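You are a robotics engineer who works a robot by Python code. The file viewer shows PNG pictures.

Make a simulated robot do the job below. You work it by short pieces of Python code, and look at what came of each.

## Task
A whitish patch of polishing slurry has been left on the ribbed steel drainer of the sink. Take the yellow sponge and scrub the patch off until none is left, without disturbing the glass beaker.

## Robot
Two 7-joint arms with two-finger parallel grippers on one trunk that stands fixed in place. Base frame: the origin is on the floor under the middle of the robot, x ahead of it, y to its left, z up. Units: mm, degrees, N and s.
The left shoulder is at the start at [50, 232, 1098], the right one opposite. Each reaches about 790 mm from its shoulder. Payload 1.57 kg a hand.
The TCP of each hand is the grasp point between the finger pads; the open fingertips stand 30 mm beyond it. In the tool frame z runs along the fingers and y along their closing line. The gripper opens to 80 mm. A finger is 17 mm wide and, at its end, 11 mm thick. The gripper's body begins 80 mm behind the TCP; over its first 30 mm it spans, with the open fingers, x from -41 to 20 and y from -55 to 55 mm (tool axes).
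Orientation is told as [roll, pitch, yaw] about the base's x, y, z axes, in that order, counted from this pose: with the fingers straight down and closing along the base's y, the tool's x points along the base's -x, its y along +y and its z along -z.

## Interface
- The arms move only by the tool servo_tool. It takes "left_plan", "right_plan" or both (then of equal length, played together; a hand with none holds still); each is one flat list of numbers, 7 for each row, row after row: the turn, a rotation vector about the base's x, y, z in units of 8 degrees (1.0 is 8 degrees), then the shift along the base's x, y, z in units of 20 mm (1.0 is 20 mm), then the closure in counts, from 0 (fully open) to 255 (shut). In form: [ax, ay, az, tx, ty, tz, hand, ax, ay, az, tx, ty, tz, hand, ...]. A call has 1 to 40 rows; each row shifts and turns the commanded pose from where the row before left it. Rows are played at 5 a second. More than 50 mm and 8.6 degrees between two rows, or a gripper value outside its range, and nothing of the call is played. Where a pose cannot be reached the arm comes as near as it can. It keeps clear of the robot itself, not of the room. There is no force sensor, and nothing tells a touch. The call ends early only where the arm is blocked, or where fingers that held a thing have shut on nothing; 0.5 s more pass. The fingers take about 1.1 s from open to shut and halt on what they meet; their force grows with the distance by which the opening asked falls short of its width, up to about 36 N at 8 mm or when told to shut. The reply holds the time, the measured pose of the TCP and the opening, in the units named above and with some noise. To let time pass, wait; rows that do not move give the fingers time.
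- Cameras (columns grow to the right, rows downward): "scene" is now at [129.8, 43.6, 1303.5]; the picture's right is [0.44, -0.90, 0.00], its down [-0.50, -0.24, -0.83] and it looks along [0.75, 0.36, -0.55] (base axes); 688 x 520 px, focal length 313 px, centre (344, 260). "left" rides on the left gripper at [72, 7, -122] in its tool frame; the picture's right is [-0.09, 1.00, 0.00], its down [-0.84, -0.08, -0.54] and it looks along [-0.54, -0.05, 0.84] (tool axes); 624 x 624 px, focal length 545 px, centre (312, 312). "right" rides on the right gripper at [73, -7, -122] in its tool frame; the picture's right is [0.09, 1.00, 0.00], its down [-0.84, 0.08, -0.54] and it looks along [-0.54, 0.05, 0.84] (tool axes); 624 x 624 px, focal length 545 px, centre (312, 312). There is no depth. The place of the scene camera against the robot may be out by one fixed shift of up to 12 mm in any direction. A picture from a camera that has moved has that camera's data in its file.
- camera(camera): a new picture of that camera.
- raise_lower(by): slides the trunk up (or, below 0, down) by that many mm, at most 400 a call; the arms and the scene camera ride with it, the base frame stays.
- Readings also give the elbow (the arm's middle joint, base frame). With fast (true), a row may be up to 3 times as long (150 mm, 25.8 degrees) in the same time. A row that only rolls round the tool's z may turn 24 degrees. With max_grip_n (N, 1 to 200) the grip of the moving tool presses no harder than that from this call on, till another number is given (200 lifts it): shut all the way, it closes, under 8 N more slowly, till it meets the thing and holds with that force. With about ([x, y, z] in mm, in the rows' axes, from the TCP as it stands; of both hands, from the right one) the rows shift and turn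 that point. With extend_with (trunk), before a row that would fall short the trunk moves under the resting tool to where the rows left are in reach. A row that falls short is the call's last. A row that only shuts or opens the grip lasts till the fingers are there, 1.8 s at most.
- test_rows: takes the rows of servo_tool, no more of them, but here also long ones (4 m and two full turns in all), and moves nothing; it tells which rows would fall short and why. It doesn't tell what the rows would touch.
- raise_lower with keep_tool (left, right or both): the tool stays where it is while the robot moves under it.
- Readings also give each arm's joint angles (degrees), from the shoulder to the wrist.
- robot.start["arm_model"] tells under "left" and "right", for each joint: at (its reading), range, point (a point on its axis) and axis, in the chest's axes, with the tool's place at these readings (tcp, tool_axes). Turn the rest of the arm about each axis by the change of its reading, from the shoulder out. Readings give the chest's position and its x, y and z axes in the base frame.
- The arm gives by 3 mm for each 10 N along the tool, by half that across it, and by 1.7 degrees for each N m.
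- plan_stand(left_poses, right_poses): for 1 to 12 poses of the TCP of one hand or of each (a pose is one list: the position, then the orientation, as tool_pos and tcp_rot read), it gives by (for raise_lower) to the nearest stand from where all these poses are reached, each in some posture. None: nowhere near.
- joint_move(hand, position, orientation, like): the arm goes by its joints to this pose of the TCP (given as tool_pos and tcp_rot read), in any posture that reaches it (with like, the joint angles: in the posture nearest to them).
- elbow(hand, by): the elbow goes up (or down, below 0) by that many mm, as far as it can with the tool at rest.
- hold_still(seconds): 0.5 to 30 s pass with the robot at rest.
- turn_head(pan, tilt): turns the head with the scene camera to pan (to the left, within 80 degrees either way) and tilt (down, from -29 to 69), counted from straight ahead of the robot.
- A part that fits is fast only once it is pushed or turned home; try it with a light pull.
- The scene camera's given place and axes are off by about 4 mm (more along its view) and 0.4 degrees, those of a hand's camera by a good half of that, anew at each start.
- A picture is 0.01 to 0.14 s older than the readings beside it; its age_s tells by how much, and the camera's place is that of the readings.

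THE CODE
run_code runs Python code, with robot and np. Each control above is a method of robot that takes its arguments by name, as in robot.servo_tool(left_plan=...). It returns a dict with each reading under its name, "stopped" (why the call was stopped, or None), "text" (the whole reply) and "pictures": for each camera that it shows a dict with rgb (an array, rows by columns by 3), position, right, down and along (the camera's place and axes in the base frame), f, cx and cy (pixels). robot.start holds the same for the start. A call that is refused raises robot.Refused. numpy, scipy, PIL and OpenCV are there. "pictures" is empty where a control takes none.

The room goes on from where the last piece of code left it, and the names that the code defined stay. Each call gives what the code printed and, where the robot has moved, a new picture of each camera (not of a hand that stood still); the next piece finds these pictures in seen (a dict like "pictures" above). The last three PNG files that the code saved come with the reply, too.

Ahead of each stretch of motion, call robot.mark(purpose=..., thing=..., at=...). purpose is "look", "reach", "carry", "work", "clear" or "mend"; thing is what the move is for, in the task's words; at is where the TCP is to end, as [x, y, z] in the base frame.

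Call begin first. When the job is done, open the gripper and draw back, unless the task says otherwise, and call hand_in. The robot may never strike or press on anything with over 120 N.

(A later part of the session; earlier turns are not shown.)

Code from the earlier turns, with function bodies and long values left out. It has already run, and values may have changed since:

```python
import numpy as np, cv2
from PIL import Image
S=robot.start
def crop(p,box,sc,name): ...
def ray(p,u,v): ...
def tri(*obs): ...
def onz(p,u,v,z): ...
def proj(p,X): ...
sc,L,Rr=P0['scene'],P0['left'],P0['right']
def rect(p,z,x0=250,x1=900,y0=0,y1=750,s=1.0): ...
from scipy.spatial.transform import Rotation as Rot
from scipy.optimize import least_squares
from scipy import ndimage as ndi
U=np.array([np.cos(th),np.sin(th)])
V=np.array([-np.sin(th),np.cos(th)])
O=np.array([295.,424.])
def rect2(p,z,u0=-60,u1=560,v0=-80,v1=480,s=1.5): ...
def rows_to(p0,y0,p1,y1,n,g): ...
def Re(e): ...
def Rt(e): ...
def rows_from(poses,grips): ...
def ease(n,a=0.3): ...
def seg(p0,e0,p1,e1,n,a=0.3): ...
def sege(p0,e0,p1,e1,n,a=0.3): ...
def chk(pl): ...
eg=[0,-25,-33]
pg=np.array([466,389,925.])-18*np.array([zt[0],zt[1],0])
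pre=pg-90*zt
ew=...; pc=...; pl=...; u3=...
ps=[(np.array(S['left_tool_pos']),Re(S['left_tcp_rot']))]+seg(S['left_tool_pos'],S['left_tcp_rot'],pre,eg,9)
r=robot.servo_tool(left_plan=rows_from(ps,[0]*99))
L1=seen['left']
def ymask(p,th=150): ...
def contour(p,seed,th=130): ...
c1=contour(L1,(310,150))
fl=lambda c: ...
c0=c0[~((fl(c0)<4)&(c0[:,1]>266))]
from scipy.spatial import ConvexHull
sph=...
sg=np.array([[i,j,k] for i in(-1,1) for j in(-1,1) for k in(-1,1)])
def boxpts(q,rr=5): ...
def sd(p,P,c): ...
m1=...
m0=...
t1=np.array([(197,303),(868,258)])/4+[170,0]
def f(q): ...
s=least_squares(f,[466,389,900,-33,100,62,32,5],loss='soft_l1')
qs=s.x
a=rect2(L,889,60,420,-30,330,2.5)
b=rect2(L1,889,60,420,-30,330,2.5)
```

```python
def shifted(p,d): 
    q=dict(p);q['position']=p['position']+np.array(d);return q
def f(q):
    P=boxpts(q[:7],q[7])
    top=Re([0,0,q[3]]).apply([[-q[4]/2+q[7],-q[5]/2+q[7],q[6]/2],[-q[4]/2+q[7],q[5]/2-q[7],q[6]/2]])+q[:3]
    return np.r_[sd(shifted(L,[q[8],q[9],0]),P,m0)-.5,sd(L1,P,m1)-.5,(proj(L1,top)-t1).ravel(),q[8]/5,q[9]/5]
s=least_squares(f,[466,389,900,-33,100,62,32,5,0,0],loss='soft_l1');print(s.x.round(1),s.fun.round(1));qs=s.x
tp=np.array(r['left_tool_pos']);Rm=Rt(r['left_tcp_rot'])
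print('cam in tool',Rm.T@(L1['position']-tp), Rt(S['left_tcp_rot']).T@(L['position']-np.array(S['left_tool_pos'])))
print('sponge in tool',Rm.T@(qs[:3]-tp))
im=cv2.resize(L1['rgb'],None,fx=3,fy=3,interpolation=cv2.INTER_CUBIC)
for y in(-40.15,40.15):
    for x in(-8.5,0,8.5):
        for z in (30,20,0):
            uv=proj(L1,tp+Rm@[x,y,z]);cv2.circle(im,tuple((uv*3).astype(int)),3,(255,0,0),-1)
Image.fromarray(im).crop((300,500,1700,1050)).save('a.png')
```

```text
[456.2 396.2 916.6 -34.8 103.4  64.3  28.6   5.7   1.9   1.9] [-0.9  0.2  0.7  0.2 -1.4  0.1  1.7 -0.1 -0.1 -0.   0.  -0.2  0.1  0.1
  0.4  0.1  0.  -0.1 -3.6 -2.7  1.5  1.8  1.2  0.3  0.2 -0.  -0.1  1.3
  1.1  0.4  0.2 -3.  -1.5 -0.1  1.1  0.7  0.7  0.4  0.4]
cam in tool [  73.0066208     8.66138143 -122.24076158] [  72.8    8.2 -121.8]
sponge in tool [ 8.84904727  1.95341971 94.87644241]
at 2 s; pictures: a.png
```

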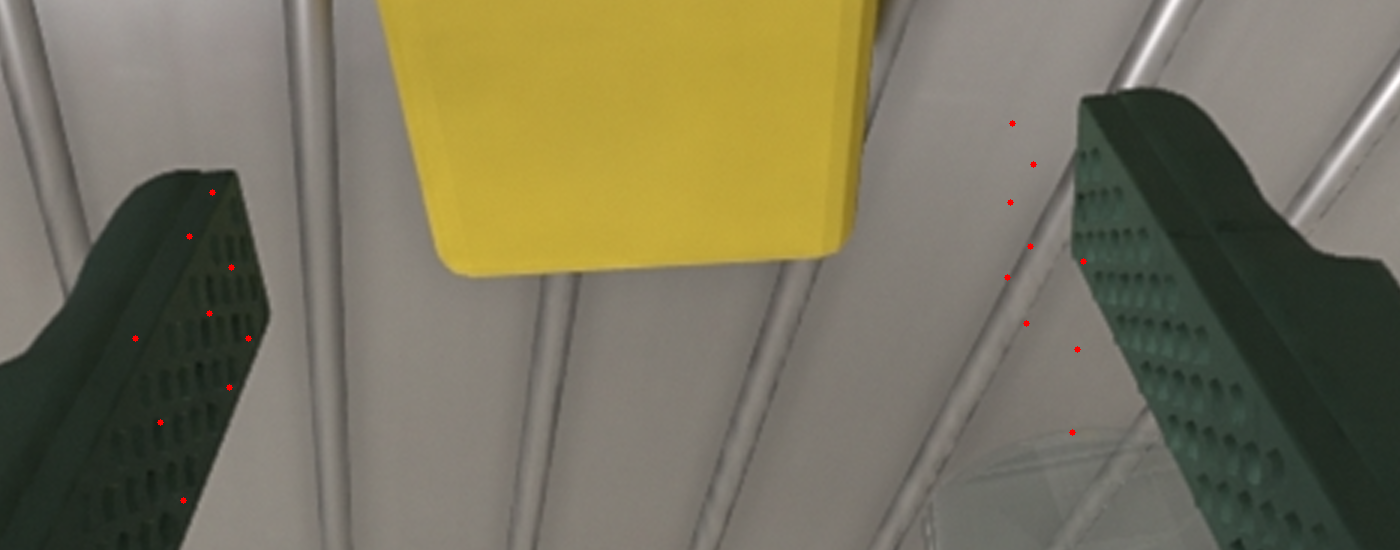

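```python
def mosaic(p,cs,h=25,s=8,gam=0.6):
    T=[]
    for (u,v) in cs:
        im=np.array(Image.fromarray(p['rgb']).crop((u-h,v-h,u+h,v+h)).resize((2*h*s,2*h*s),Image.BICUBIC))
        T.append((255*(im/255)**gam).astype(np.uint8))
    return np.vstack([np.hstack(T[:3]),np.hstack(T[3:])])
cl=[(178,224),(190,271),(126,597),(460,199),(457,252),(515,577)]
cr=[(174,212),(175,260),(148,571),(443,237),(433,281),(488,589)]
Image.fromarray(mosaic(L1,cl)).save('a.png');Image.fromarray(mosaic(Rr,cr)).save('b.png')
```

```text
at 2 s; pictures: a.png, b.png
```

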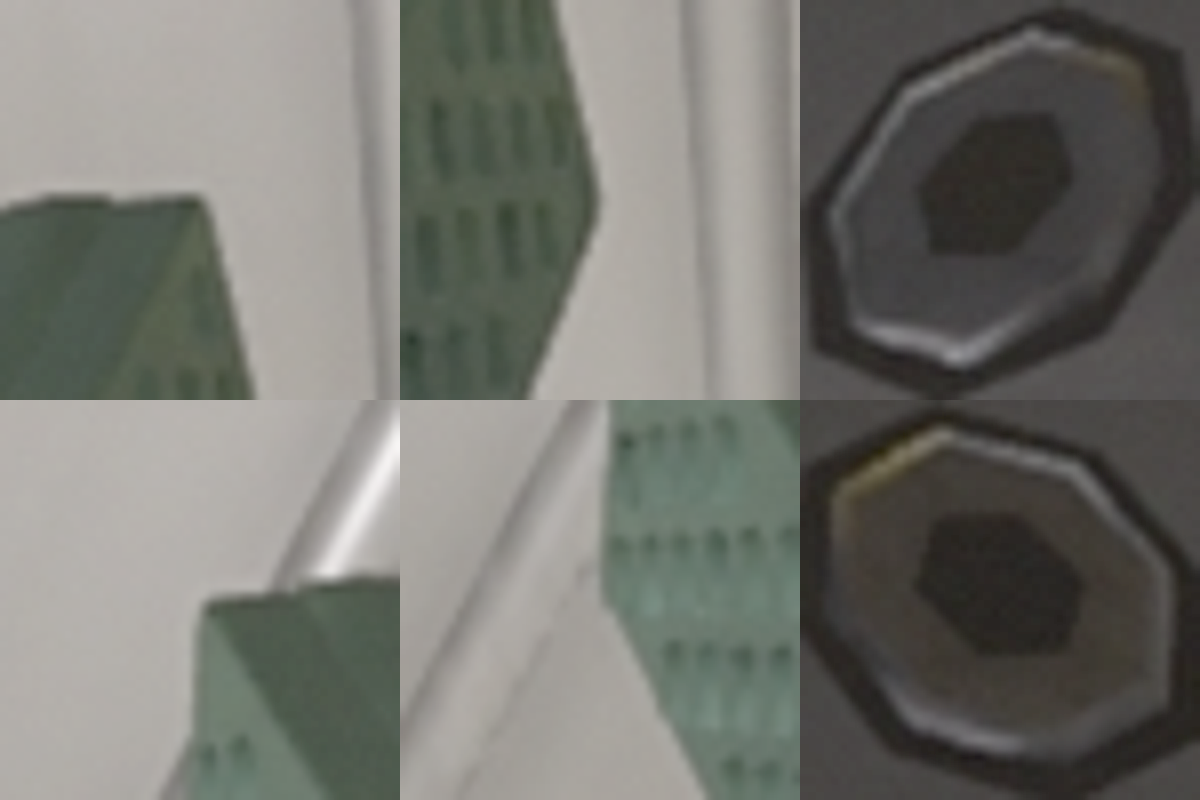

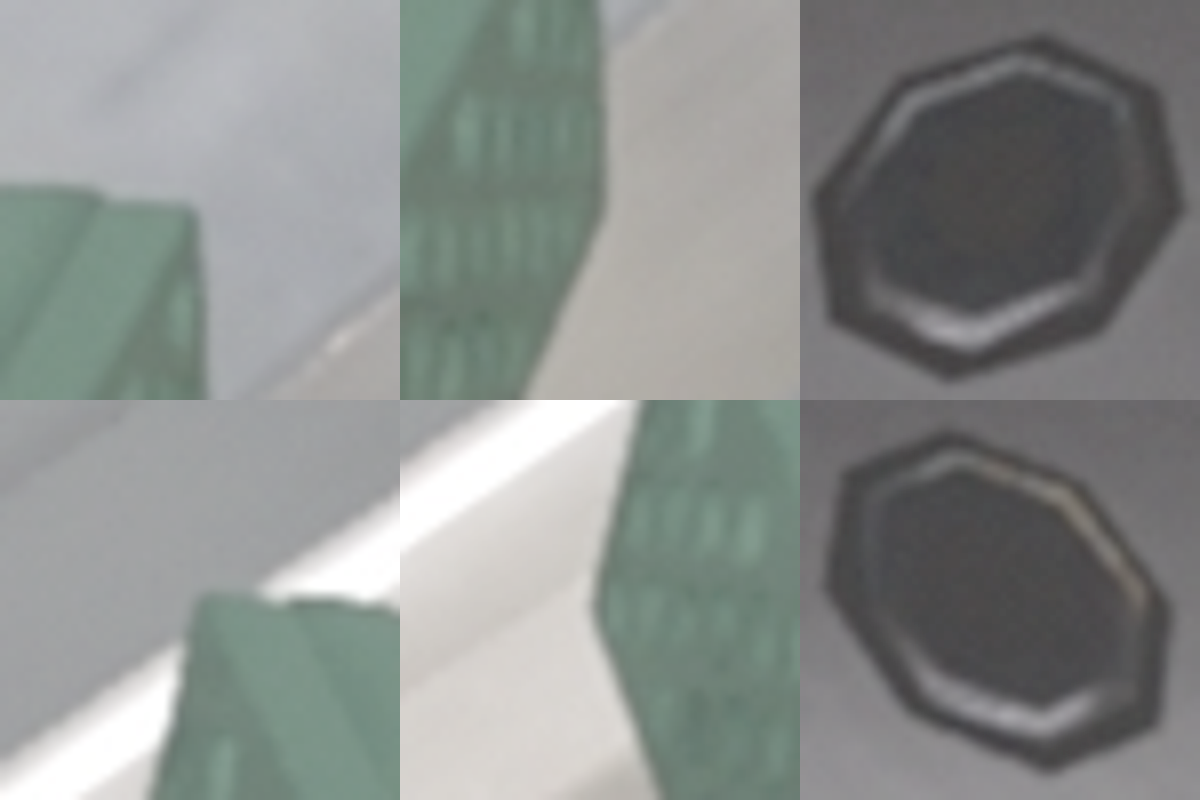

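```python
def mo(cs,pts): return np.array([[c[0]-25+(p[0]%400)/8,c[1]-25+(p[1]%400)/8] for c,p in zip(cs,pts)])
gl=mo(cl,[(205,195),(601,208),(1002,200),(203,600),(602,600),(1000,598)])
gr=mo(cr,[(197,204),(608,208),(997,208),(198,590),(591,608),(997,600)])
def unrect(p,c,rw,z=889,u0=60,v1=330,s=2.5):
    xy=O+(u0+(c-.5)/s)*U+(v1-(rw-.5)/s)*V;return proj(p,[*xy,z])
rb0={0:[(20,823),(300,826),(880,833)],1:[(20,709),(140,710)],2:[(20,595),(470,601)],3:[(20,481),(450,486),(880,493)],4:[(20,366),(450,372),(880,378)],5:[(20,252),(450,258)],6:[(20,138),(450,142)],7:[(20,23),(450,28)]}
rb1={0:[(120,822),(450,827),(880,834)],1:[(110,706),(450,711),(880,718)],2:[(470,597),(880,604)],3:[(80,475),(450,482),(880,490)],4:[(70,359),(450,367),(880,375)],5:[(200,246),(360,249),(880,259)],6:[(400,133)]}
ob0=[(k,unrect(L,*q)) for k,v in rb0.items() for q in v];ob1=[(k,unrect(L1,*q)) for k,v in rb1.items() for q in v]
obr=list(enumerate([(620,247),(620,303),(620,353),(620,400),(620,439)]))
e0=[(229,77),(284,123),(335,166),(382,206),(425,242),(465,276)]
e1=[(167,418),(215,418),(263,419),(309,419),(355,419),(400,420),(444,421),(488,421)]
er=[(360,403.3),(390.5,433.5),(419.5,460),(446.3,485),(471.5,508.3)]
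es=np.array([(985,518),(940,462),(895,415),(850,372),(812,333),(780,298)])/4+[200,170]
obs_=[(k,np.array(q)/4+[200,170]) for k,q in enumerate([(10,755),(45,668),(95,586),(380,469),(175,456),(210,401),(240,353),(268,310),(298,270),(325,234)])]
def corr(p,m):
    A=np.array([p['right'],p['down'],p['along']]).T
    q=dict(p);q['position']=p['position']+A@m[:3]
    B=A@Rot.from_rotvec(m[3:6],degrees=True).as_matrix()
    q['right'],q['down'],q['along']=B.T;return q
tpr=np.array(S['right_tool_pos']);Rmr=Rt(S['right_tcp_rot'])
def F(x,show=False):
    ml,mr,ms,n0=x[0:6],x[6:12],x[12:18],x[18:24]
    tx,ty,tz,sx,sy,sz=x[24:30]; th,v0,sp,z,uL,uR,slope=x[30:37]; q=x[37:45]
    A=corr(corr(L,ml),n0);B=corr(L1,ml);C=corr(Rr,mr);D=corr(sc,ms)
    G=np.array([[tx,-ty,tz],[-tx,-ty,tz],[sx,-sy,sz],[tx,ty,tz],[-tx,ty,tz],[sx,sy,sz]])
    res={'gl':(proj(B,tp+G@Rm.T)-gl).ravel()/.7,'gr':(proj(C,tpr+G@Rmr.T)-gr).ravel()/.7}
    u=np.array([np.cos(np.radians(th)),np.sin(np.radians(th)),slope/1000]);v=np.array([-u[1],u[0],0]);o=np.array([*O,z])
    pt=lambda uu,k:o+uu*u+(v0+k*sp)*v
    def ld(c,k,px,ua=100,ub=400):
        a,b=proj(c,pt(ua,k)+[0,0,1]),proj(c,pt(ub,k)+[0,0,1]);d=(b-a)/np.linalg.norm(b-a);w=np.array(px)-a;return d[0]*w[1]-d[1]*w[0]
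    res['r0']=np.array([ld(A,*t) for t in ob0]);res['r1']=np.array([ld(B,*t) for t in ob1]);res['rr']=np.array([ld(C,*t) for t in obr])/2;res['rs']=np.array([ld(D,*t) for t in obs_])
    for n,c,e,uu in(('e0',A,e0,uL),('e1',B,e1,uR),('er',C,er,uR),('es',D,es,uR)):
        res[n]=np.array([proj(c,pt(uu,k))-px for k,px in enumerate(e)]).ravel()/1.5
    P=boxpts(q[:7],q[7])
    top=Re([0,0,q[3]]).apply([[-q[4]/2+q[7],-q[5]/2+q[7],q[6]/2],[-q[4]/2+q[7],q[5]/2-q[7],q[6]/2]])+q[:3]
    res['sp']=np.r_[sd(A,P,m0)-.5,sd(B,P,m1)-.5,(proj(B,top)-t1).ravel(),sd(D,P,msx)-.5]
    res['pr']=np.r_[ml/[2.5,2.5,5,.3,.3,.3],mr/[2.5,2.5,5,.3,.3,.3],ms/[7,7,9,.4,.4,.4],n0/[.7,.7,.7,.12,.12,.12],(tx-8.5)/1,(ty-40)/.5,(tz-30)/.7,slope/5]
    if show:
        for k,vv in res.items():print(k,vv.round(1))
    return np.concatenate(list(res.values()))
msx=np.array([(300,262),(500,198),(665,245),(734,390),(600,522),(400,592),(190,550),(150,440)])/10+[220,260]
x0=np.r_[np.zeros(24),8.5,40,30,20,19,-88,-44.8,0,46,886,0,495,0,466,389,902,-35,100,64,32,5]
s=least_squares(F,x0,loss='soft_l1');X=s.x
np.set_printoptions(suppress=True,linewidth=160)
sdv=np.sqrt(np.diag(np.linalg.pinv(s.jac.T@s.jac)))
for n,a,b in(('ml',0,6),('mr',6,12),('ms',12,18),('n0',18,24),('grip',24,30),('ribs',30,37),('sponge',37,45)):print(n,X[a:b].round(2),'+-',sdv[a:b].round(1))
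_=F(X,True)
```

```text
ml [-4.8   1.62  7.25  0.03  0.16 -0.12] +- [0.2 0.6 1.9 0.2 0.1 0.1]
mr [ 3.12 -1.27 -1.55  0.07  0.01 -0.03] +- [0.3 0.6 1.9 0.2 0.1 0.1]
ms [-12.72   1.38  -3.04  -0.17  -0.17  -0.12] +- [5.  3.6 4.1 0.3 0.4 0.2]
n0 [-0.2   0.7  -0.12 -0.07 -0.22  0.12] +- [0.7 0.9 0.6 0.1 0.1 0.1]
grip [  8.11  40.4   29.9   23.88  16.46 -90.84] +- [0.1 0.5 0.7 2.  0.6 2. ]
ribs [-44.87   1.42  44.82 891.18   5.61 488.64  -1.98] +- [0.1 0.6 0.2 1.4 1.5 1.3 3. ]
sponge [458.9  388.7  913.65 -34.65 101.31  63.84  30.34   5.22] +- [1.5 1.  2.  0.3 1.4 0.7 1.7 0.5]
gl [ 0.2 -0.6  0.4  0.1  0.1  0.  -0.5  0.6 -0.5 -1.6 -0.   0.2]
gr [-0.5  0.3 -0.4  0.9  0.  -0.7  0.6 -0.4  0.1  0.1  0.1  0.4]
r0 [-0.3 -0.6 -0.7 -0.1 -0.4  0.1  0.   0.3 -0.2  0.2 -0.  -0.1 -0.2  0.1 -0.   0.3 -0.6  0.  -0.5]
r1 [ 0.3 -0.1 -0.1 -0.3 -0.6 -0.5 -0.  -0.   0.1  0.4  0.5 -0.3  0.5  0.5 -0.1 -0.1  0.1 -0.7]
rr [ 0.1  0.5  0.6 -0.5 -0.1]
rs [-0.1  0.1 -0.2  0.4 -0.  -0.2 -0.1 -0.  -0.1 -0.1]
e0 [ 0.1  0.9  0.4  1.   0.3  0.5  0.2 -0.1  0.4 -0.   0.6 -0.4]
e1 [ 0.5 -0.4  0.9  0.1  0.6 -0.2  1.   0.2  0.7  0.7  0.4  0.4  0.2  0.1 -0.7  0.5]
er [-0.2 -0.5  0.2 -0.9  0.  -0.3 -0.1 -0.1 -0.4  0.1]
es [ 0.1 -0.5 -0.6  0.1 -0.5  0.   0.3  0.   0.6  0.1  0.4 -0. ]
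sp [-0.6  0.3  0.8  0.3 -0.9 -0.   1.5 -0.3 -0.4 -0.1 -0.1 -0.4  0.  -0.   0.2 -0.1 -0.1 -0.2 -2.7 -1.7  1.6  2.   1.4  0.6  0.4  0.2  0.2  1.1  1.1  0.5  0.3
 -1.8 -1.2 -0.6  3.1  1.6  2.9  1.   1.3 -0.3 -0.6  1.4  1.4 -0.5 -0.8]
pr [-1.9  0.6  1.5  0.1  0.5 -0.4  1.2 -0.5 -0.3  0.2  0.  -0.1 -1.8  0.2 -0.3 -0.4 -0.4 -0.3 -0.3  1.  -0.2 -0.6 -1.8  1.  -0.4  0.8 -0.1 -0.4]
at 2 s; pictures: none, as the robot has not moved
```

```python
ML=X[:6].copy();MS=X[12:18].copy()
eg=[0,-25,-34.6];pg=np.array([451.2,394.0,934.0])
cur=np.array([428.0,412.8,1006.4]);cure=[-0.1,-25.05,-32.95]
robot.mark(purpose='reach',thing='yellow sponge',at=[float(x) for x in pg])
ps=[(cur,Re(cure))]+seg(cur,cure,pg,eg,6)
r=robot.servo_tool(left_plan=rows_from(ps,[0]*99));print(r['text'])
```

```text
clock: 3.9
left_tool_pos: [453.0, 395.4, 934.3]
left_tcp_rot: [-0.1, -25.0, -34.4]
left_width: 80.3
left_joint angles: [108.7, -15.7, 105.2, 102.7, -83.8, -89.1, -120.1]
left_elbow: [323.8, 174.0, 1182.2]
right_tool_pos: [410.2, 16.9, 1111.6]
right_tcp_rot: [0.1, -0.1, 0.1]
right_width: 79.9
right_joint angles: [117.4, 5.0, -83.4, 72.5, -65.8, 105.8, -107.5]
right_elbow: [312.7, -236.2, 1233.7]
left joints allow a turn about the tool's z of: [50.0, -290.0]
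trunk travel left (down, up): [-266.0, 177.0]
chest position: [0.5, 0.2, 1097.7]
chest axes: [[1.0, 0.0, 0.0], [0.0, 1.0, 0.0001], [0.0, -0.0001, 1.0]]
head pan, tilt: [25.9, 33.6]
at 4 s; pictures: scene, left
```

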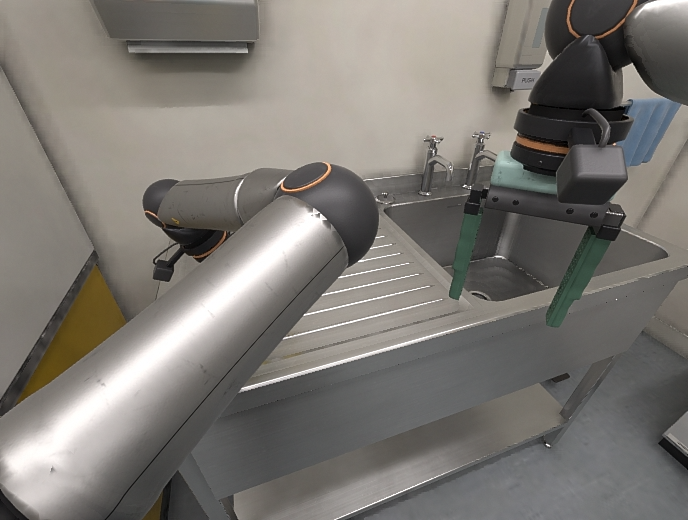

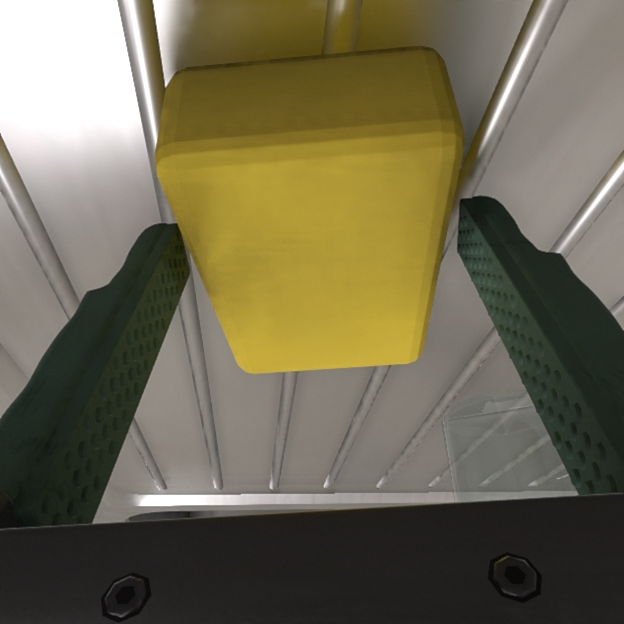

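```python
L2=seen['left'];r2=r
m2=np.array([(200,66.5),(300,57),(410,47),(463,140),(456,185),(440,262),(423,345),(400,364.5),(320,369),(260,373),(230,347),(200,275),(170,203),(156,165)])
ob2=[(1,(135,3)),(1,(218,480)),(2,(345,3)),(2,(290,378)),(3,(549,3)),(3,(380,372)),(4,(621,165)),(4,(440,407)),(0,(3,165)),(0,(70,300))]
e2=[(165,490),(219,490),(272,490),(325,489),(377,488),(428,488)]
def F2(x,show=False):
    th,v0,sp,z,uL,uR,slope=x[30:37]; q=x[37:45]
    B=corr(corr(L2,x[:6]),x[45:51])
    u=np.array([np.cos(np.radians(th)),np.sin(np.radians(th)),slope/1000]);v=np.array([-u[1],u[0],0]);o=np.array([*O,z])
    pt=lambda uu,k:o+uu*u+(v0+k*sp)*v
    def ld(c,k,px,ua=100,ub=400):
        a,b=proj(c,pt(ua,k)+[0,0,1]),proj(c,pt(ub,k)+[0,0,1]);d=(b-a)/np.linalg.norm(b-a);w=np.array(px)-a;return d[0]*w[1]-d[1]*w[0]
    a=np.array([ld(B,*t) for t in ob2])/1.5;b=np.array([proj(B,pt(uR,k))-px for k,px in enumerate(e2)]).ravel()/1.5
    c=sd(B,boxpts(q[:7],q[7]),m2)-.5
    if show:print(a.round(1),b.round(1),c.round(1))
    return np.r_[F(x[:45]),a,b,c,x[45:51]/[.8,.8,.8,.12,.12,.12]]
s=least_squares(F2,np.r_[X[:45],np.zeros(6)],loss='soft_l1');X=s.x
sdv=np.sqrt(np.diag(np.linalg.pinv(s.jac.T@s.jac)))
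for n,a,b in(('ml',0,6),('ms',12,18),('n0',18,24),('grip',24,30),('ribs',30,37),('sponge',37,45),('n2',45,51)):print(n,X[a:b].round(2),'+-',sdv[a:b].round(1))
_=F2(X,True)
ML=X[:6].copy();MS=X[12:18].copy()
A=corr(corr(L,ML),X[18:24])
pp=np.array([(752,610),(790,578),(828,532),(890,508),(925,540),(947,605),(930,637),(835,700),(812,690),(790,665),(755,637)])/3+[130,200]
PP=np.array([onz(A,*q,X[33]+2) for q in pp]);print(PP.round(1),(PP.max(0)+PP.min(0))/2)
th=np.radians(X[30]);U=np.array([np.cos(th),np.sin(th)]);V=np.array([-U[1],U[0]])
print('uv',((PP[:,:2]-O)@np.array([U,V]).T).round(1).T)
print('beaker',onz(A,230,479,X[33]+3))
```

```text
ml [-4.78  1.97  6.69  0.13  0.15 -0.15] +- [0.2 0.6 2.  0.2 0.1 0.1]
ms [-12.59   1.82  -2.57  -0.15  -0.18  -0.09] +- [4.9 3.6 3.9 0.3 0.4 0.2]
n0 [-0.18  0.74 -0.1  -0.08 -0.19  0.12] +- [0.7 0.9 0.6 0.1 0.1 0.1]
grip [  8.14  40.55  29.89  23.6   16.58 -91.23] +- [0.1 0.5 0.7 1.9 0.6 2.1]
ribs [-44.85   1.19  44.8  891.54   5.19 488.54  -2.95] +- [0.1 0.6 0.2 1.4 1.6 1.3 3. ]
sponge [458.97 388.59 912.8  -34.83 100.47  64.01  32.     5.06] +- [1.3 0.9 1.6 0.2 1.1 0.5 1.3 0.4]
n2 [ 1.28  1.93 -0.05  0.06  0.14 -0.01] +- [0.4 0.5 0.5 0.1 0.1 0.1]
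[ 1.  -0.5  0.2 -0.2 -0.2 -0.1  1.5  0.1 -0.4 -0.5] [-0.6  0.1  0.1 -0.3  0.7 -0.7  0.6 -0.4  0.4 -0.   0.3 -0.4] [-0.   0.3  0.1 -0.8  0.9  0.3 -0.2  0.6 -0.2 -0.2  0.5  0.2  0.  -1.2]
[[582.6 510.7 893.5]
 [570.9 522.3 893.5]
 [554.2 533.5 893.5]
 [546.9 551.3 893.5]
 [559.8 561.8 893.5]
 [585.8 569.2 893.5]
 [598.4 564.6 893.5]
 [622.6 535.8 893.5]
 [617.6 528.6 893.5]
 [606.3 521.9 893.5]
 [593.7 511.4 893.5]] [584.75302799 539.97803922 893.539718  ]
uv [[142.8 126.3 106.6  88.8  90.6 103.8 116.  153.4 155.  151.7 150.1]
 [264.3 264.3 260.5 267.9 284.4 308.  313.7 310.3 301.7 289.  272.6]]
beaker [669.58251017 357.7231616  894.539718  ]
at 4 s; pictures: none, as the robot has not moved
```

```python
r=robot.servo_tool(left_plan=[0,0,0,0,0,0,255]);print(r['left_width'],r['left_tool_pos'],r['left_tcp_rot'],r['stopped'])
rg=r
assert 50<r['left_width']<70
u3=np.array([*U,0]);v3=np.array([*V,0]);Z=np.array([0,0,1.])
ew=[0,-25,45.15]
pc=np.array([*O,934.0])+122*u3+(287-9.3)*v3
def bez(c,n,a=0.3):
    c=np.array(c,float);t=np.linspace(0,1,400)[:,None]
    P=(1-t)**3*c[0]+3*(1-t)**2*t*c[1]+3*(1-t)*t*t*c[2]+t**3*c[3]
    d=np.r_[0,np.cumsum(np.linalg.norm(np.diff(P,axis=0),axis=1))];d/=d[-1]
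    s=ease(n,a);return np.stack([np.interp(s,d,P[:,i]) for i in range(3)],1),s
hov=pc+35*Z-12*v3
Pp,ss=bez([pg,pg+65*Z,hov+25*Z-60*v3,hov],16,0.25)
w=np.r_[0,0,ease(14,0.25)]
ps=[(pg,Re(eg))]+[(p,Re(np.array(eg)+(np.array(ew)-eg)*k)) for p,k in zip(Pp,w)]
pl=rows_from(ps,[255]*99);print(chk(pl),pc,hov)
t=robot.test_rows(left_plan=pl)['text'];print(t)
assert 'every row' in t
robot.mark(purpose='carry',thing='yellow sponge to the patch of polishing slurry',at=[float(x) for x in pc])
r=robot.servo_tool(left_plan=pl);print(r['text']);cmd=hov.copy()
```

```text
17.9 [451.2, 395.1, 936.2] [0.4, -24.8, -34.7] None
Traceback (most recent call last):
  File "code14", line 4, in <module>
    assert 50<r['left_width']<70
           ^^^^^^^^^^^^^^^^^^^^^
AssertionError
at 6 s; pictures: scene, left
```

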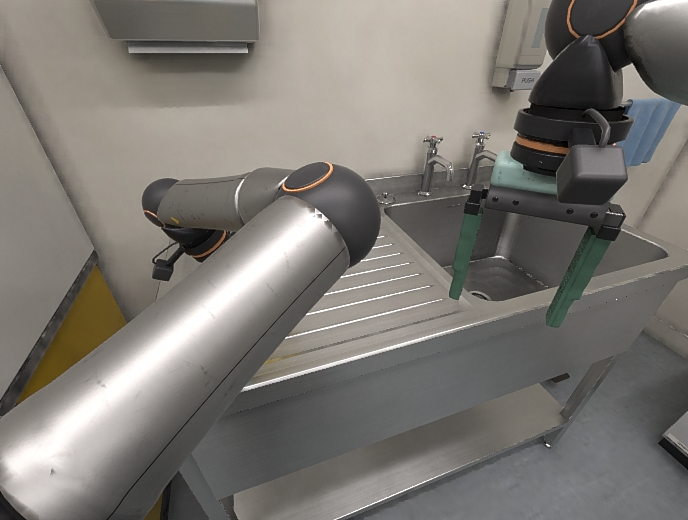

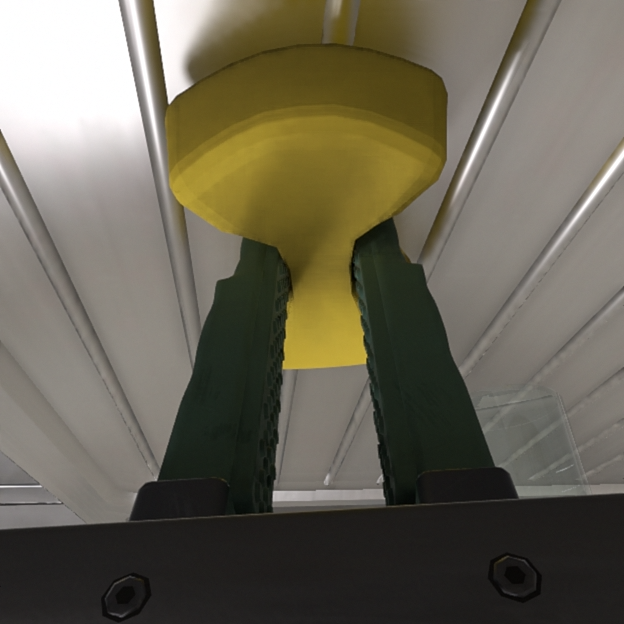

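```python
L3=seen['left']
G=128
robot.mark(purpose='reach',thing='yellow sponge',at=[float(x) for x in pg])
r=robot.servo_tool(left_plan=[0,0,0,0,0,0,G]);print(r['left_width'],r['left_tool_pos'],r['left_tcp_rot'],r['stopped'])
```

```text
41.9 [450.3, 394.1, 935.8] [0.4, -24.9, -34.7] None
at 6 s; pictures: scene, left
```

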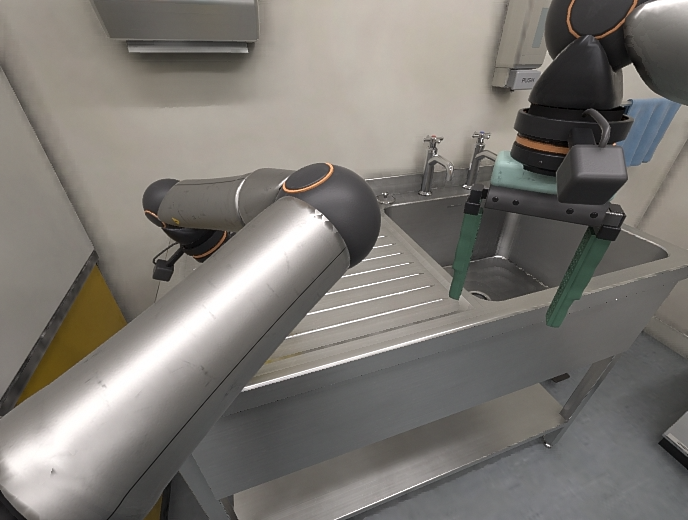

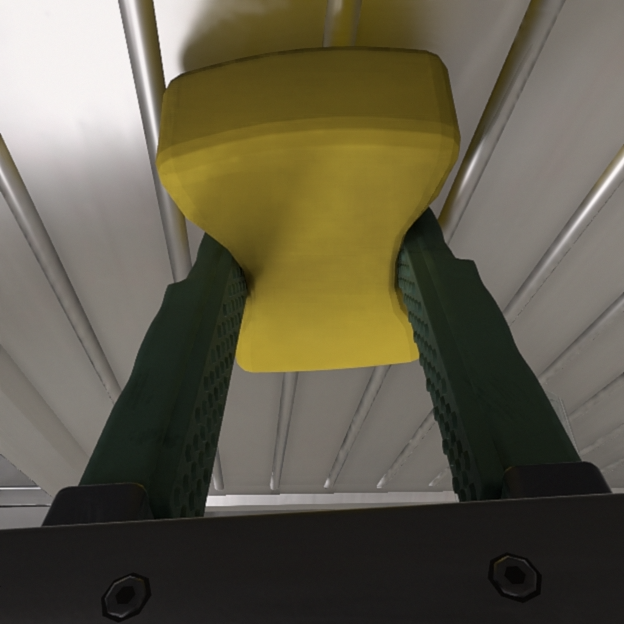

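```python
L4=seen['left'];rg=r
u3=np.array([*U,0]);v3=np.array([*V,0]);Z=np.array([0,0,1.])
ew=[0,-25,45.15]
pc=np.array([*O,934.0])+122*u3+(287-9.3)*v3
def bez(c,n,a=0.3):
    c=np.array(c,float);t=np.linspace(0,1,400)[:,None]
    P=(1-t)**3*c[0]+3*(1-t)**2*t*c[1]+3*(1-t)*t*t*c[2]+t**3*c[3]
    d=np.r_[0,np.cumsum(np.linalg.norm(np.diff(P,axis=0),axis=1))];d/=d[-1]
    s=ease(n,a);return np.stack([np.interp(s,d,P[:,i]) for i in range(3)],1),s
hov=pc+45*Z
Pp,ss=bez([pg,pg+70*Z,hov+25*Z-60*v3,hov],16,0.25)
w=np.r_[0,0,ease(14,0.25)]
ps=[(pg,Re(eg))]+[(p,Re(np.array(eg)+(np.array(ew)-eg)*k)) for p,k in zip(Pp,w)]
pl=rows_from(ps,[G]*99);print(chk(pl),pc,hov)
t=robot.test_rows(left_plan=pl)['text'];print(t)
assert 'every row' in t
robot.mark(purpose='carry',thing='yellow sponge',at=[float(x) for x in hov])
r=robot.servo_tool(left_plan=pl);print(r['text']);cmd=hov.copy()
```

```text
(16, np.float64(7.5), np.float64(18.4)) [577.33508816 534.85209964 934.        ] [577.33508816 534.85209964 979.        ]
every row is in reach
clock: 9.8
left_tool_pos: [576.2, 536.8, 980.8]
left_tcp_rot: [0.1, -24.9, 44.9]
left_width: 42.0
left_joint angles: [99.1, -1.0, 90.6, 57.3, -92.8, -70.1, -12.4]
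left_elbow: [337.2, 243.8, 1146.6]
right_tool_pos: [410.3, 16.8, 1111.6]
right_tcp_rot: [0.1, -0.1, 0.1]
right_width: 79.9
right_joint angles: [117.2, 5.1, -83.5, 72.8, -65.9, 105.6, -107.4]
right_elbow: [310.7, -236.4, 1233.2]
left joints allow a turn about the tool's z of: [160.0, -180.0]
trunk travel left (down, up): [-266.0, 177.0]
chest position: [0.1, 0.4, 1098.4]
chest axes: [[1.0, 0.0, 0.0], [0.0, 1.0, 0.0001], [0.0, -0.0001, 1.0]]
head pan, tilt: [25.9, 33.6]
at 10 s; pictures: scene, left
```

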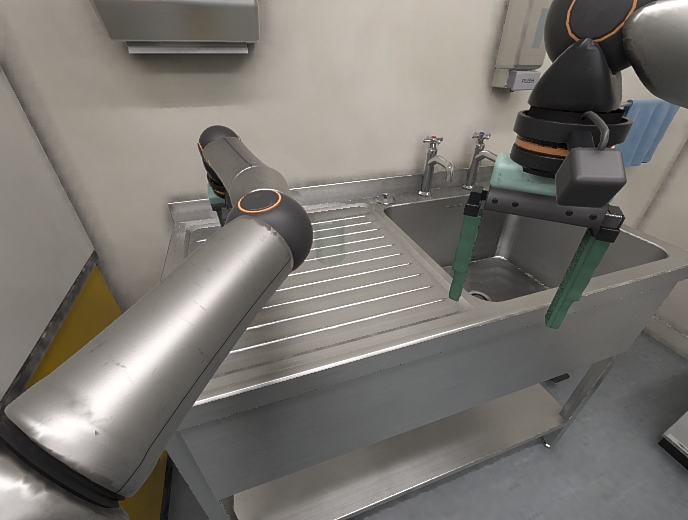

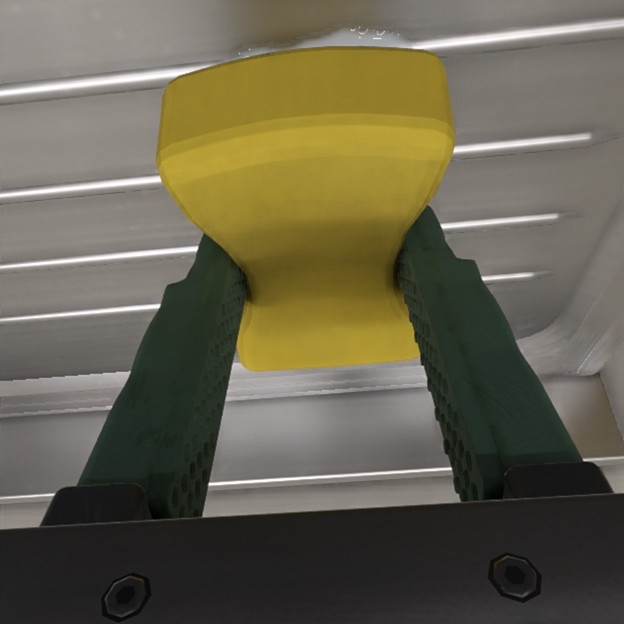

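```python
L5=seen['left']
B=corr(L5,ML)
a=rect2(A,893.5,0,260,200,440,3);b=rect2(B,893.5,0,260,200,440,3)
Image.fromarray(np.hstack([a,b])).save('a.png')
tgt=pc-4*Z
robot.mark(purpose='work',thing='patch of polishing slurry',at=[float(x) for x in tgt])
ps=[(cmd,Re(ew))]+[(cmd+(tgt-cmd)*k,Re(ew)) for k in (0.15,0.42,0.68,0.85,0.94,1.0)]
r=robot.servo_tool(left_plan=rows_from(ps,[G]*99));print(r['text']);cmd=tgt.copy();print(cmd)
```

```text
clock: 11.3
left_tool_pos: [576.2, 536.4, 932.8]
left_tcp_rot: [0.0, -25.2, 44.8]
left_width: 41.9
left_joint angles: [94.3, -1.8, 92.4, 59.5, -88.9, -65.8, -14.1]
left_elbow: [342.7, 242.2, 1119.4]
right_tool_pos: [409.8, 16.7, 1111.7]
right_tcp_rot: [0.1, -0.2, 0.1]
right_width: 79.9
right_joint angles: [117.2, 5.1, -83.5, 72.8, -65.9, 105.6, -107.4]
right_elbow: [310.7, -236.4, 1233.2]
left joints allow a turn about the tool's z of: [160.0, -180.0]
trunk travel left (down, up): [-266.0, 177.0]
chest position: [-0.2, 0.2, 1098.5]
chest axes: [[1.0, 0.0, 0.0004], [0.0, 1.0, 0.0003], [-0.0004, -0.0003, 1.0]]
head pan, tilt: [25.9, 33.6]
[577.33508816 534.85209964 930.        ]
at 11 s; pictures: scene, left, a.png
```

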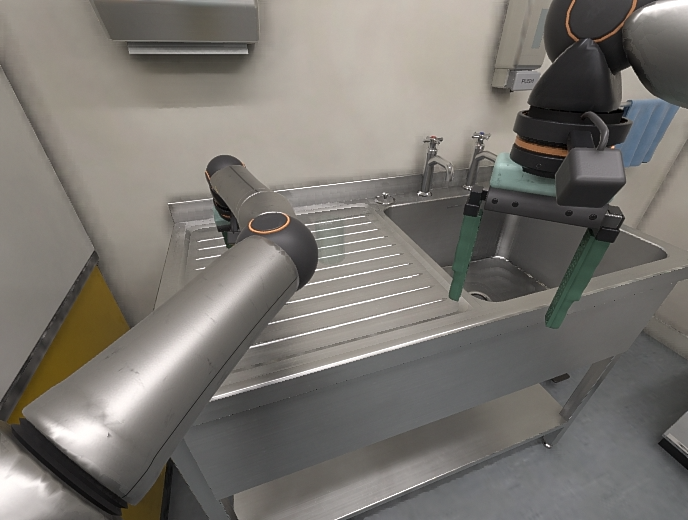

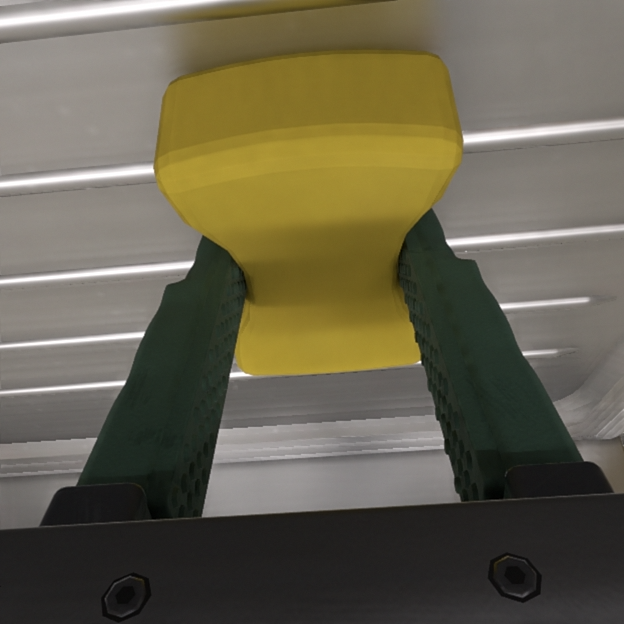

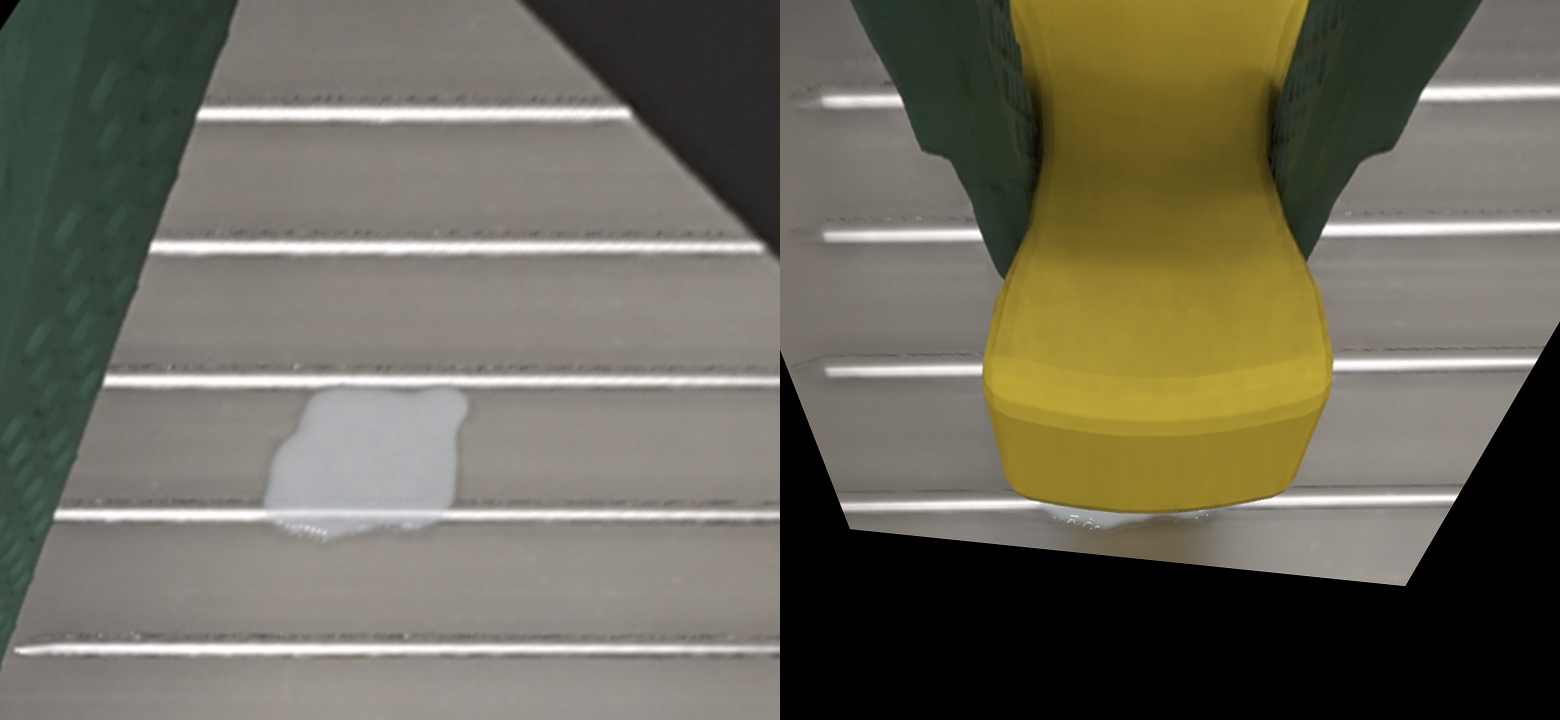

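```python
L6=seen['left']
def scrub(pts,rowlen=17,g=None):
    global cmd
    ps=[(cmd.copy(),Re(ew))];p=cmd.copy()
    for q in pts:
        n=max(2,int(round(np.linalg.norm(q-p)/rowlen)))
        for i in range(1,n+1): ps.append((p+(q-p)*(1-np.cos(np.pi*i/n))/2,Re(ew)))
        p=q
    pl=rows_from(ps,[g or G]*99);print(chk(pl))
    robot.mark(purpose='work',thing='patch of polishing slurry',at=[float(x) for x in p])
    r=robot.servo_tool(left_plan=pl);cmd=p.copy()
    print(r['stopped'],r['left_tool_pos'],r['left_tcp_rot'],r['left_width'],cmd.round(1));return r
c=pc-6*Z+1.5*v3
r=scrub([c+k*u3 for k in (36,-36,36,-36,36,-36,36,-58)])
```

```text
(32, np.float64(0.0), np.float64(25.5))
None [536.5, 575.7, 930.7] [-0.2, -25.4, 45.0] 41.9 [537.3 576.8 928. ]
at 18 s; pictures: scene, left
```

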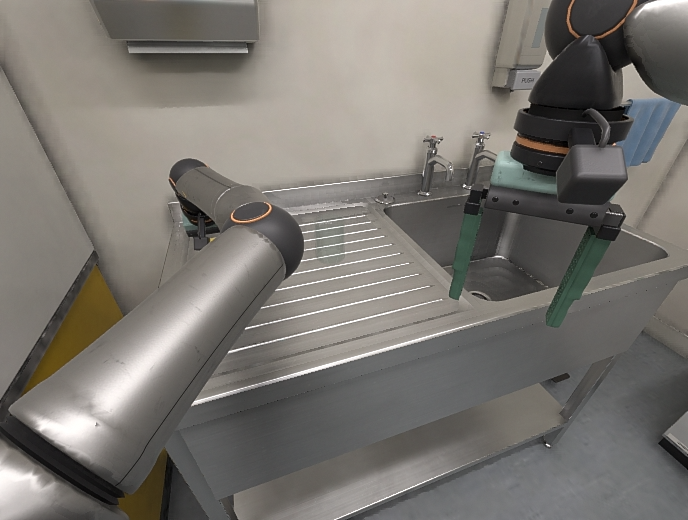

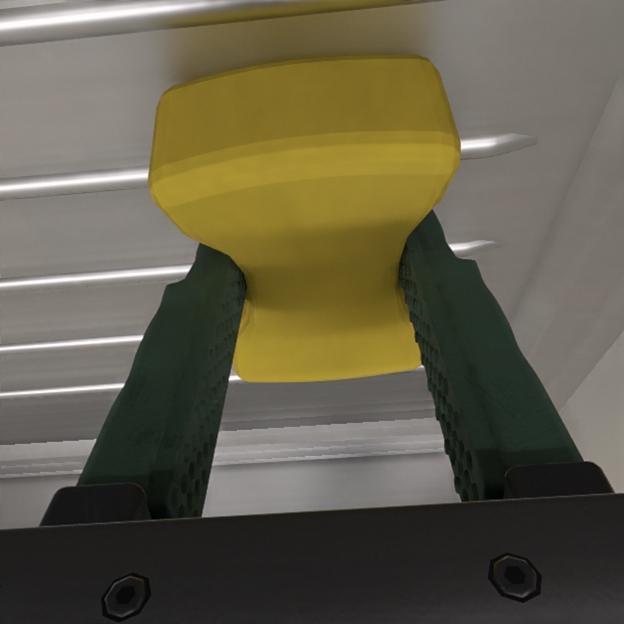

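```python
L7=seen['left']
def show(p,name='a.png',z=895):
    B=corr(p,ML)
    b=rect2(B,z,20,230,210,370,4)
    o=b.copy();uv=(PP[:,:2]-O)@np.array([U,V]).T
    cv2.polylines(o,[np.c_[(uv[:,0]-20)*4,(370-uv[:,1])*4].astype(np.int32)],True,(255,0,0),1)
    e=np.clip((b.astype(float)-np.median(b[250:400,450:560],axis=(0,1)))*4+128,0,255).astype(np.uint8)
    Image.fromarray(np.hstack([o,e])).save(name)
show(L7)
```

```text
at 18 s; pictures: a.png
```

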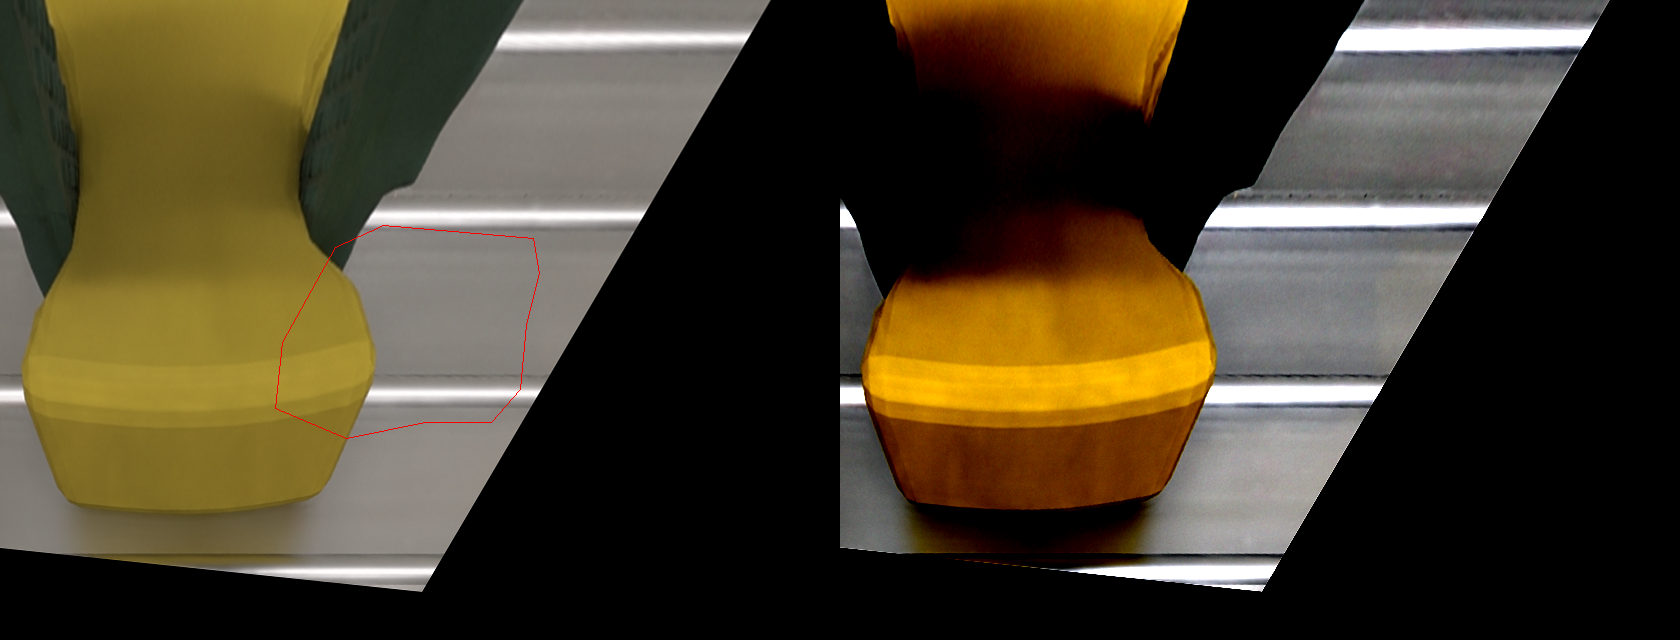

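```python
B=corr(L7,ML);tp7=np.array(r['left_tool_pos']);R7=Rt(r['left_tcp_rot'])
camT={k:R7.T@(B[k]-(tp7 if k=='position' else 0)) for k in('position','right','down','along')}
def cam_at(p,e):
    R=Rt(e);q={k:R@v+(p if k=='position' else 0) for k,v in camT.items()};q.update(f=545.2,cx=312,cy=312);return q
occ=np.zeros((624,624),np.uint8)
cv2.fillPoly(occ,[np.array([(160,80),(330,42),(448,50),(462,150),(437,208),(480,260),(585,460),(624,480),(624,624),(0,624),(0,520),(78,484),(162,285),(198,235),(153,165)])],1)
cv2.fillPoly(occ,[np.array([(240,378),(415,366),(452,500),(208,515)])],0)
gu,gv=np.meshgrid(np.arange(80,166,4),np.arange(255,322,4))
GP=np.array([*O,895])+gu.ravel()[:,None]*u3+gv.ravel()[:,None]*v3
def vis(p,e):
    uv=proj(cam_at(p,e),GP);ok=(uv>2).all(1)&(uv<621).all(1);iv=np.clip(uv.astype(int),0,623)
    ok&=occ[iv[:,1],iv[:,0]]==0;return ok.mean().round(2),ok[gu.ravel()<118].mean().round(2)
for h in (60,80):
  for lag in (1,3,5):
    Pb,ss=bez([cmd,cmd+h*Z,pg+h*Z,pg],18,0.25)
    w=np.r_[np.zeros(lag),ease(17-lag,0.2),1]
    print(h,lag,[(i,*map(float,vis(p,np.array(ew)+(np.array(eg)-ew)*k))) for i,(p,k) in enumerate(zip(Pb,w))][2:14])
```

```text
60 1 [(2, 0.55, 0.08), (3, 0.44, 0.0), (4, 0.22, 0.0), (5, 0.06, 0.0), (6, 0.0, 0.0), (7, 0.09, 0.19), (8, 0.3, 0.67), (9, 0.57, 1.0), (10, 0.78, 0.78), (11, 0.55, 0.16), (12, 0.15, 0.0), (13, 0.0, 0.0)]
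60 3 [(2, 0.56, 0.11), (3, 0.51, 0.0), (4, 0.35, 0.0), (5, 0.13, 0.0), (6, 0.02, 0.0), (7, 0.0, 0.0), (8, 0.17, 0.36), (9, 0.42, 0.91), (10, 0.7, 0.95), (11, 0.67, 0.33), (12, 0.24, 0.0), (13, 0.0, 0.0)]
60 5 [(2, 0.56, 0.11), (3, 0.51, 0.01), (4, 0.41, 0.0), (5, 0.27, 0.0), (6, 0.09, 0.0), (7, 0.0, 0.0), (8, 0.0, 0.0), (9, 0.23, 0.5), (10, 0.52, 1.0), (11, 0.74, 0.67), (12, 0.4, 0.03), (13, 0.03, 0.0)]
80 1 [(2, 0.56, 0.09), (3, 0.47, 0.01), (4, 0.25, 0.0), (5, 0.05, 0.0), (6, 0.0, 0.0), (7, 0.08, 0.18), (8, 0.3, 0.67), (9, 0.63, 1.0), (10, 0.84, 0.82), (11, 0.56, 0.18), (12, 0.13, 0.0), (13, 0.0, 0.0)]
80 3 [(2, 0.56, 0.12), (3, 0.51, 0.01), (4, 0.36, 0.0), (5, 0.15, 0.0), (6, 0.0, 0.0), (7, 0.0, 0.0), (8, 0.16, 0.35), (9, 0.47, 0.96), (10, 0.77, 0.96), (11, 0.7, 0.35), (12, 0.22, 0.0), (13, 0.0, 0.0)]
80 5 [(2, 0.56, 0.12), (3, 0.51, 0.01), (4, 0.4, 0.0), (5, 0.27, 0.0), (6, 0.08, 0.0), (7, 0.0, 0.0), (8, 0.02, 0.04), (9, 0.26, 0.58), (10, 0.58, 1.0), (11, 0.79, 0.7), (12, 0.39, 0.03), (13, 0.02, 0.0)]
at 18 s; pictures: none, as the robot has not moved
```

```python
pend=pg+0.3*Z
cb=np.array([cmd,cmd+70*Z,pend+70*Z,pend]);t=np.linspace(0,1,400)[:,None]
PB=(1-t)**3*cb[0]+3*(1-t)**2*t*cb[1]+3*(1-t)*t*t*cb[2]+t**3*cb[3]
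dB=np.r_[0,np.cumsum(np.linalg.norm(np.diff(PB,axis=0),axis=1))];dB/=dB[-1]
def back(s):
    k=np.interp(s,[0,0.04,0.2,0.85,0.96,1],[0,0,0.12,0.92,1,1])
    return np.array([np.interp(s,dB,PB[:,i]) for i in range(3)]),np.array(ew)+(np.array(eg)-ew)*k
sc_=[(float(3*vis(*back(s))[1]+vis(*back(s))[0]),s) for s in np.arange(.45,.75,.01)]
sm=max(sc_)[1];print(sm,back(sm),vis(*back(sm)))
ps=[(cmd.copy(),Re(ew))]+[(back(s)[0],Re(back(s)[1])) for s in sm*ease(9,0.25)]
pl=rows_from(ps,[G]*99);print(chk(pl))
robot.mark(purpose='carry',thing='yellow sponge',at=[float(x) for x in pend])
r=robot.servo_tool(left_plan=pl);print(r['text']);cmd=back(sm)[0]
```

```text
0.6000000000000001 (array([484.06054954, 463.79687282, 983.06793145]), array([  0.        , -25.        ,  -3.68153846])) (np.float64(0.72), np.float64(0.99))
(9, np.float64(8.7), np.float64(22.1))
Traceback (most recent call last):
  File "code21", line 14, in <module>
    r=robot.servo_tool(left_plan=pl);print(r['text']);cmd=back(sm)[0]
Refused: row 5 steps farther than a row can; nothing moved
at 18 s; pictures: scene
```

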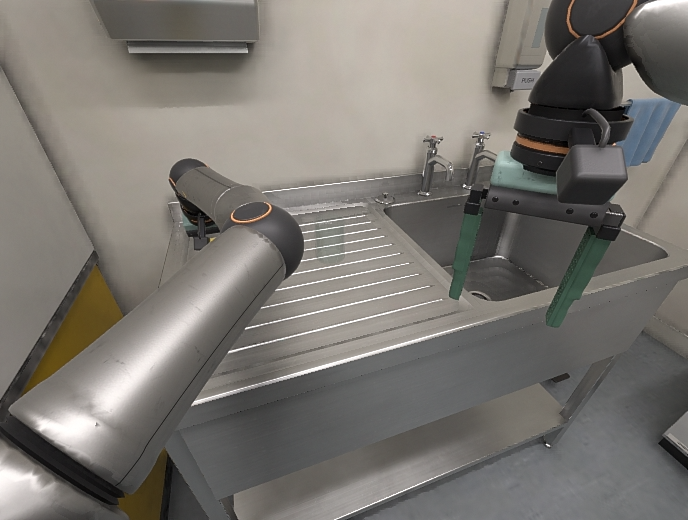

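```python
ps=[(cmd.copy(),Re(ew))]+[(back(s)[0],Re(back(s)[1])) for s in sm*ease(10,0.25)]
pl=rows_from(ps,[G]*99);print(chk(pl),cmd)
robot.mark(purpose='carry',thing='yellow sponge',at=[float(x) for x in pend])
r=robot.servo_tool(left_plan=pl);print(r['text']);cmd=back(sm)[0]
L8=robot.camera(camera='left')['pictures']['left'];show(L8)
```

```text
(10, np.float64(7.7), np.float64(19.7)) [537.27116335 576.81794204 928.        ]
clock: 20.4
left_tool_pos: [482.5, 463.8, 982.6]
left_tcp_rot: [0.2, -25.0, -4.0]
left_width: 41.6
left_joint angles: [110.5, -11.4, 99.4, 93.7, -84.7, -81.6, -86.8]
left_elbow: [322.6, 191.1, 1197.2]
right_tool_pos: [410.2, 17.0, 1111.6]
right_tcp_rot: [0.1, -0.1, 0.1]
right_width: 79.9
right_joint angles: [117.3, 5.1, -83.4, 72.6, -65.9, 105.7, -107.4]
right_elbow: [311.5, -238.8, 1233.1]
left joints allow a turn about the tool's z of: [80.0, -250.0]
trunk travel left (down, up): [-266.0, 177.0]
chest position: [-1.1, -1.0, 1097.4]
chest axes: [[1.0, 0.0, -0.0001], [0.0, 1.0, -0.0001], [0.0001, 0.0001, 1.0]]
head pan, tilt: [25.9, 33.6]
at 20 s; pictures: scene, left, a.png
```

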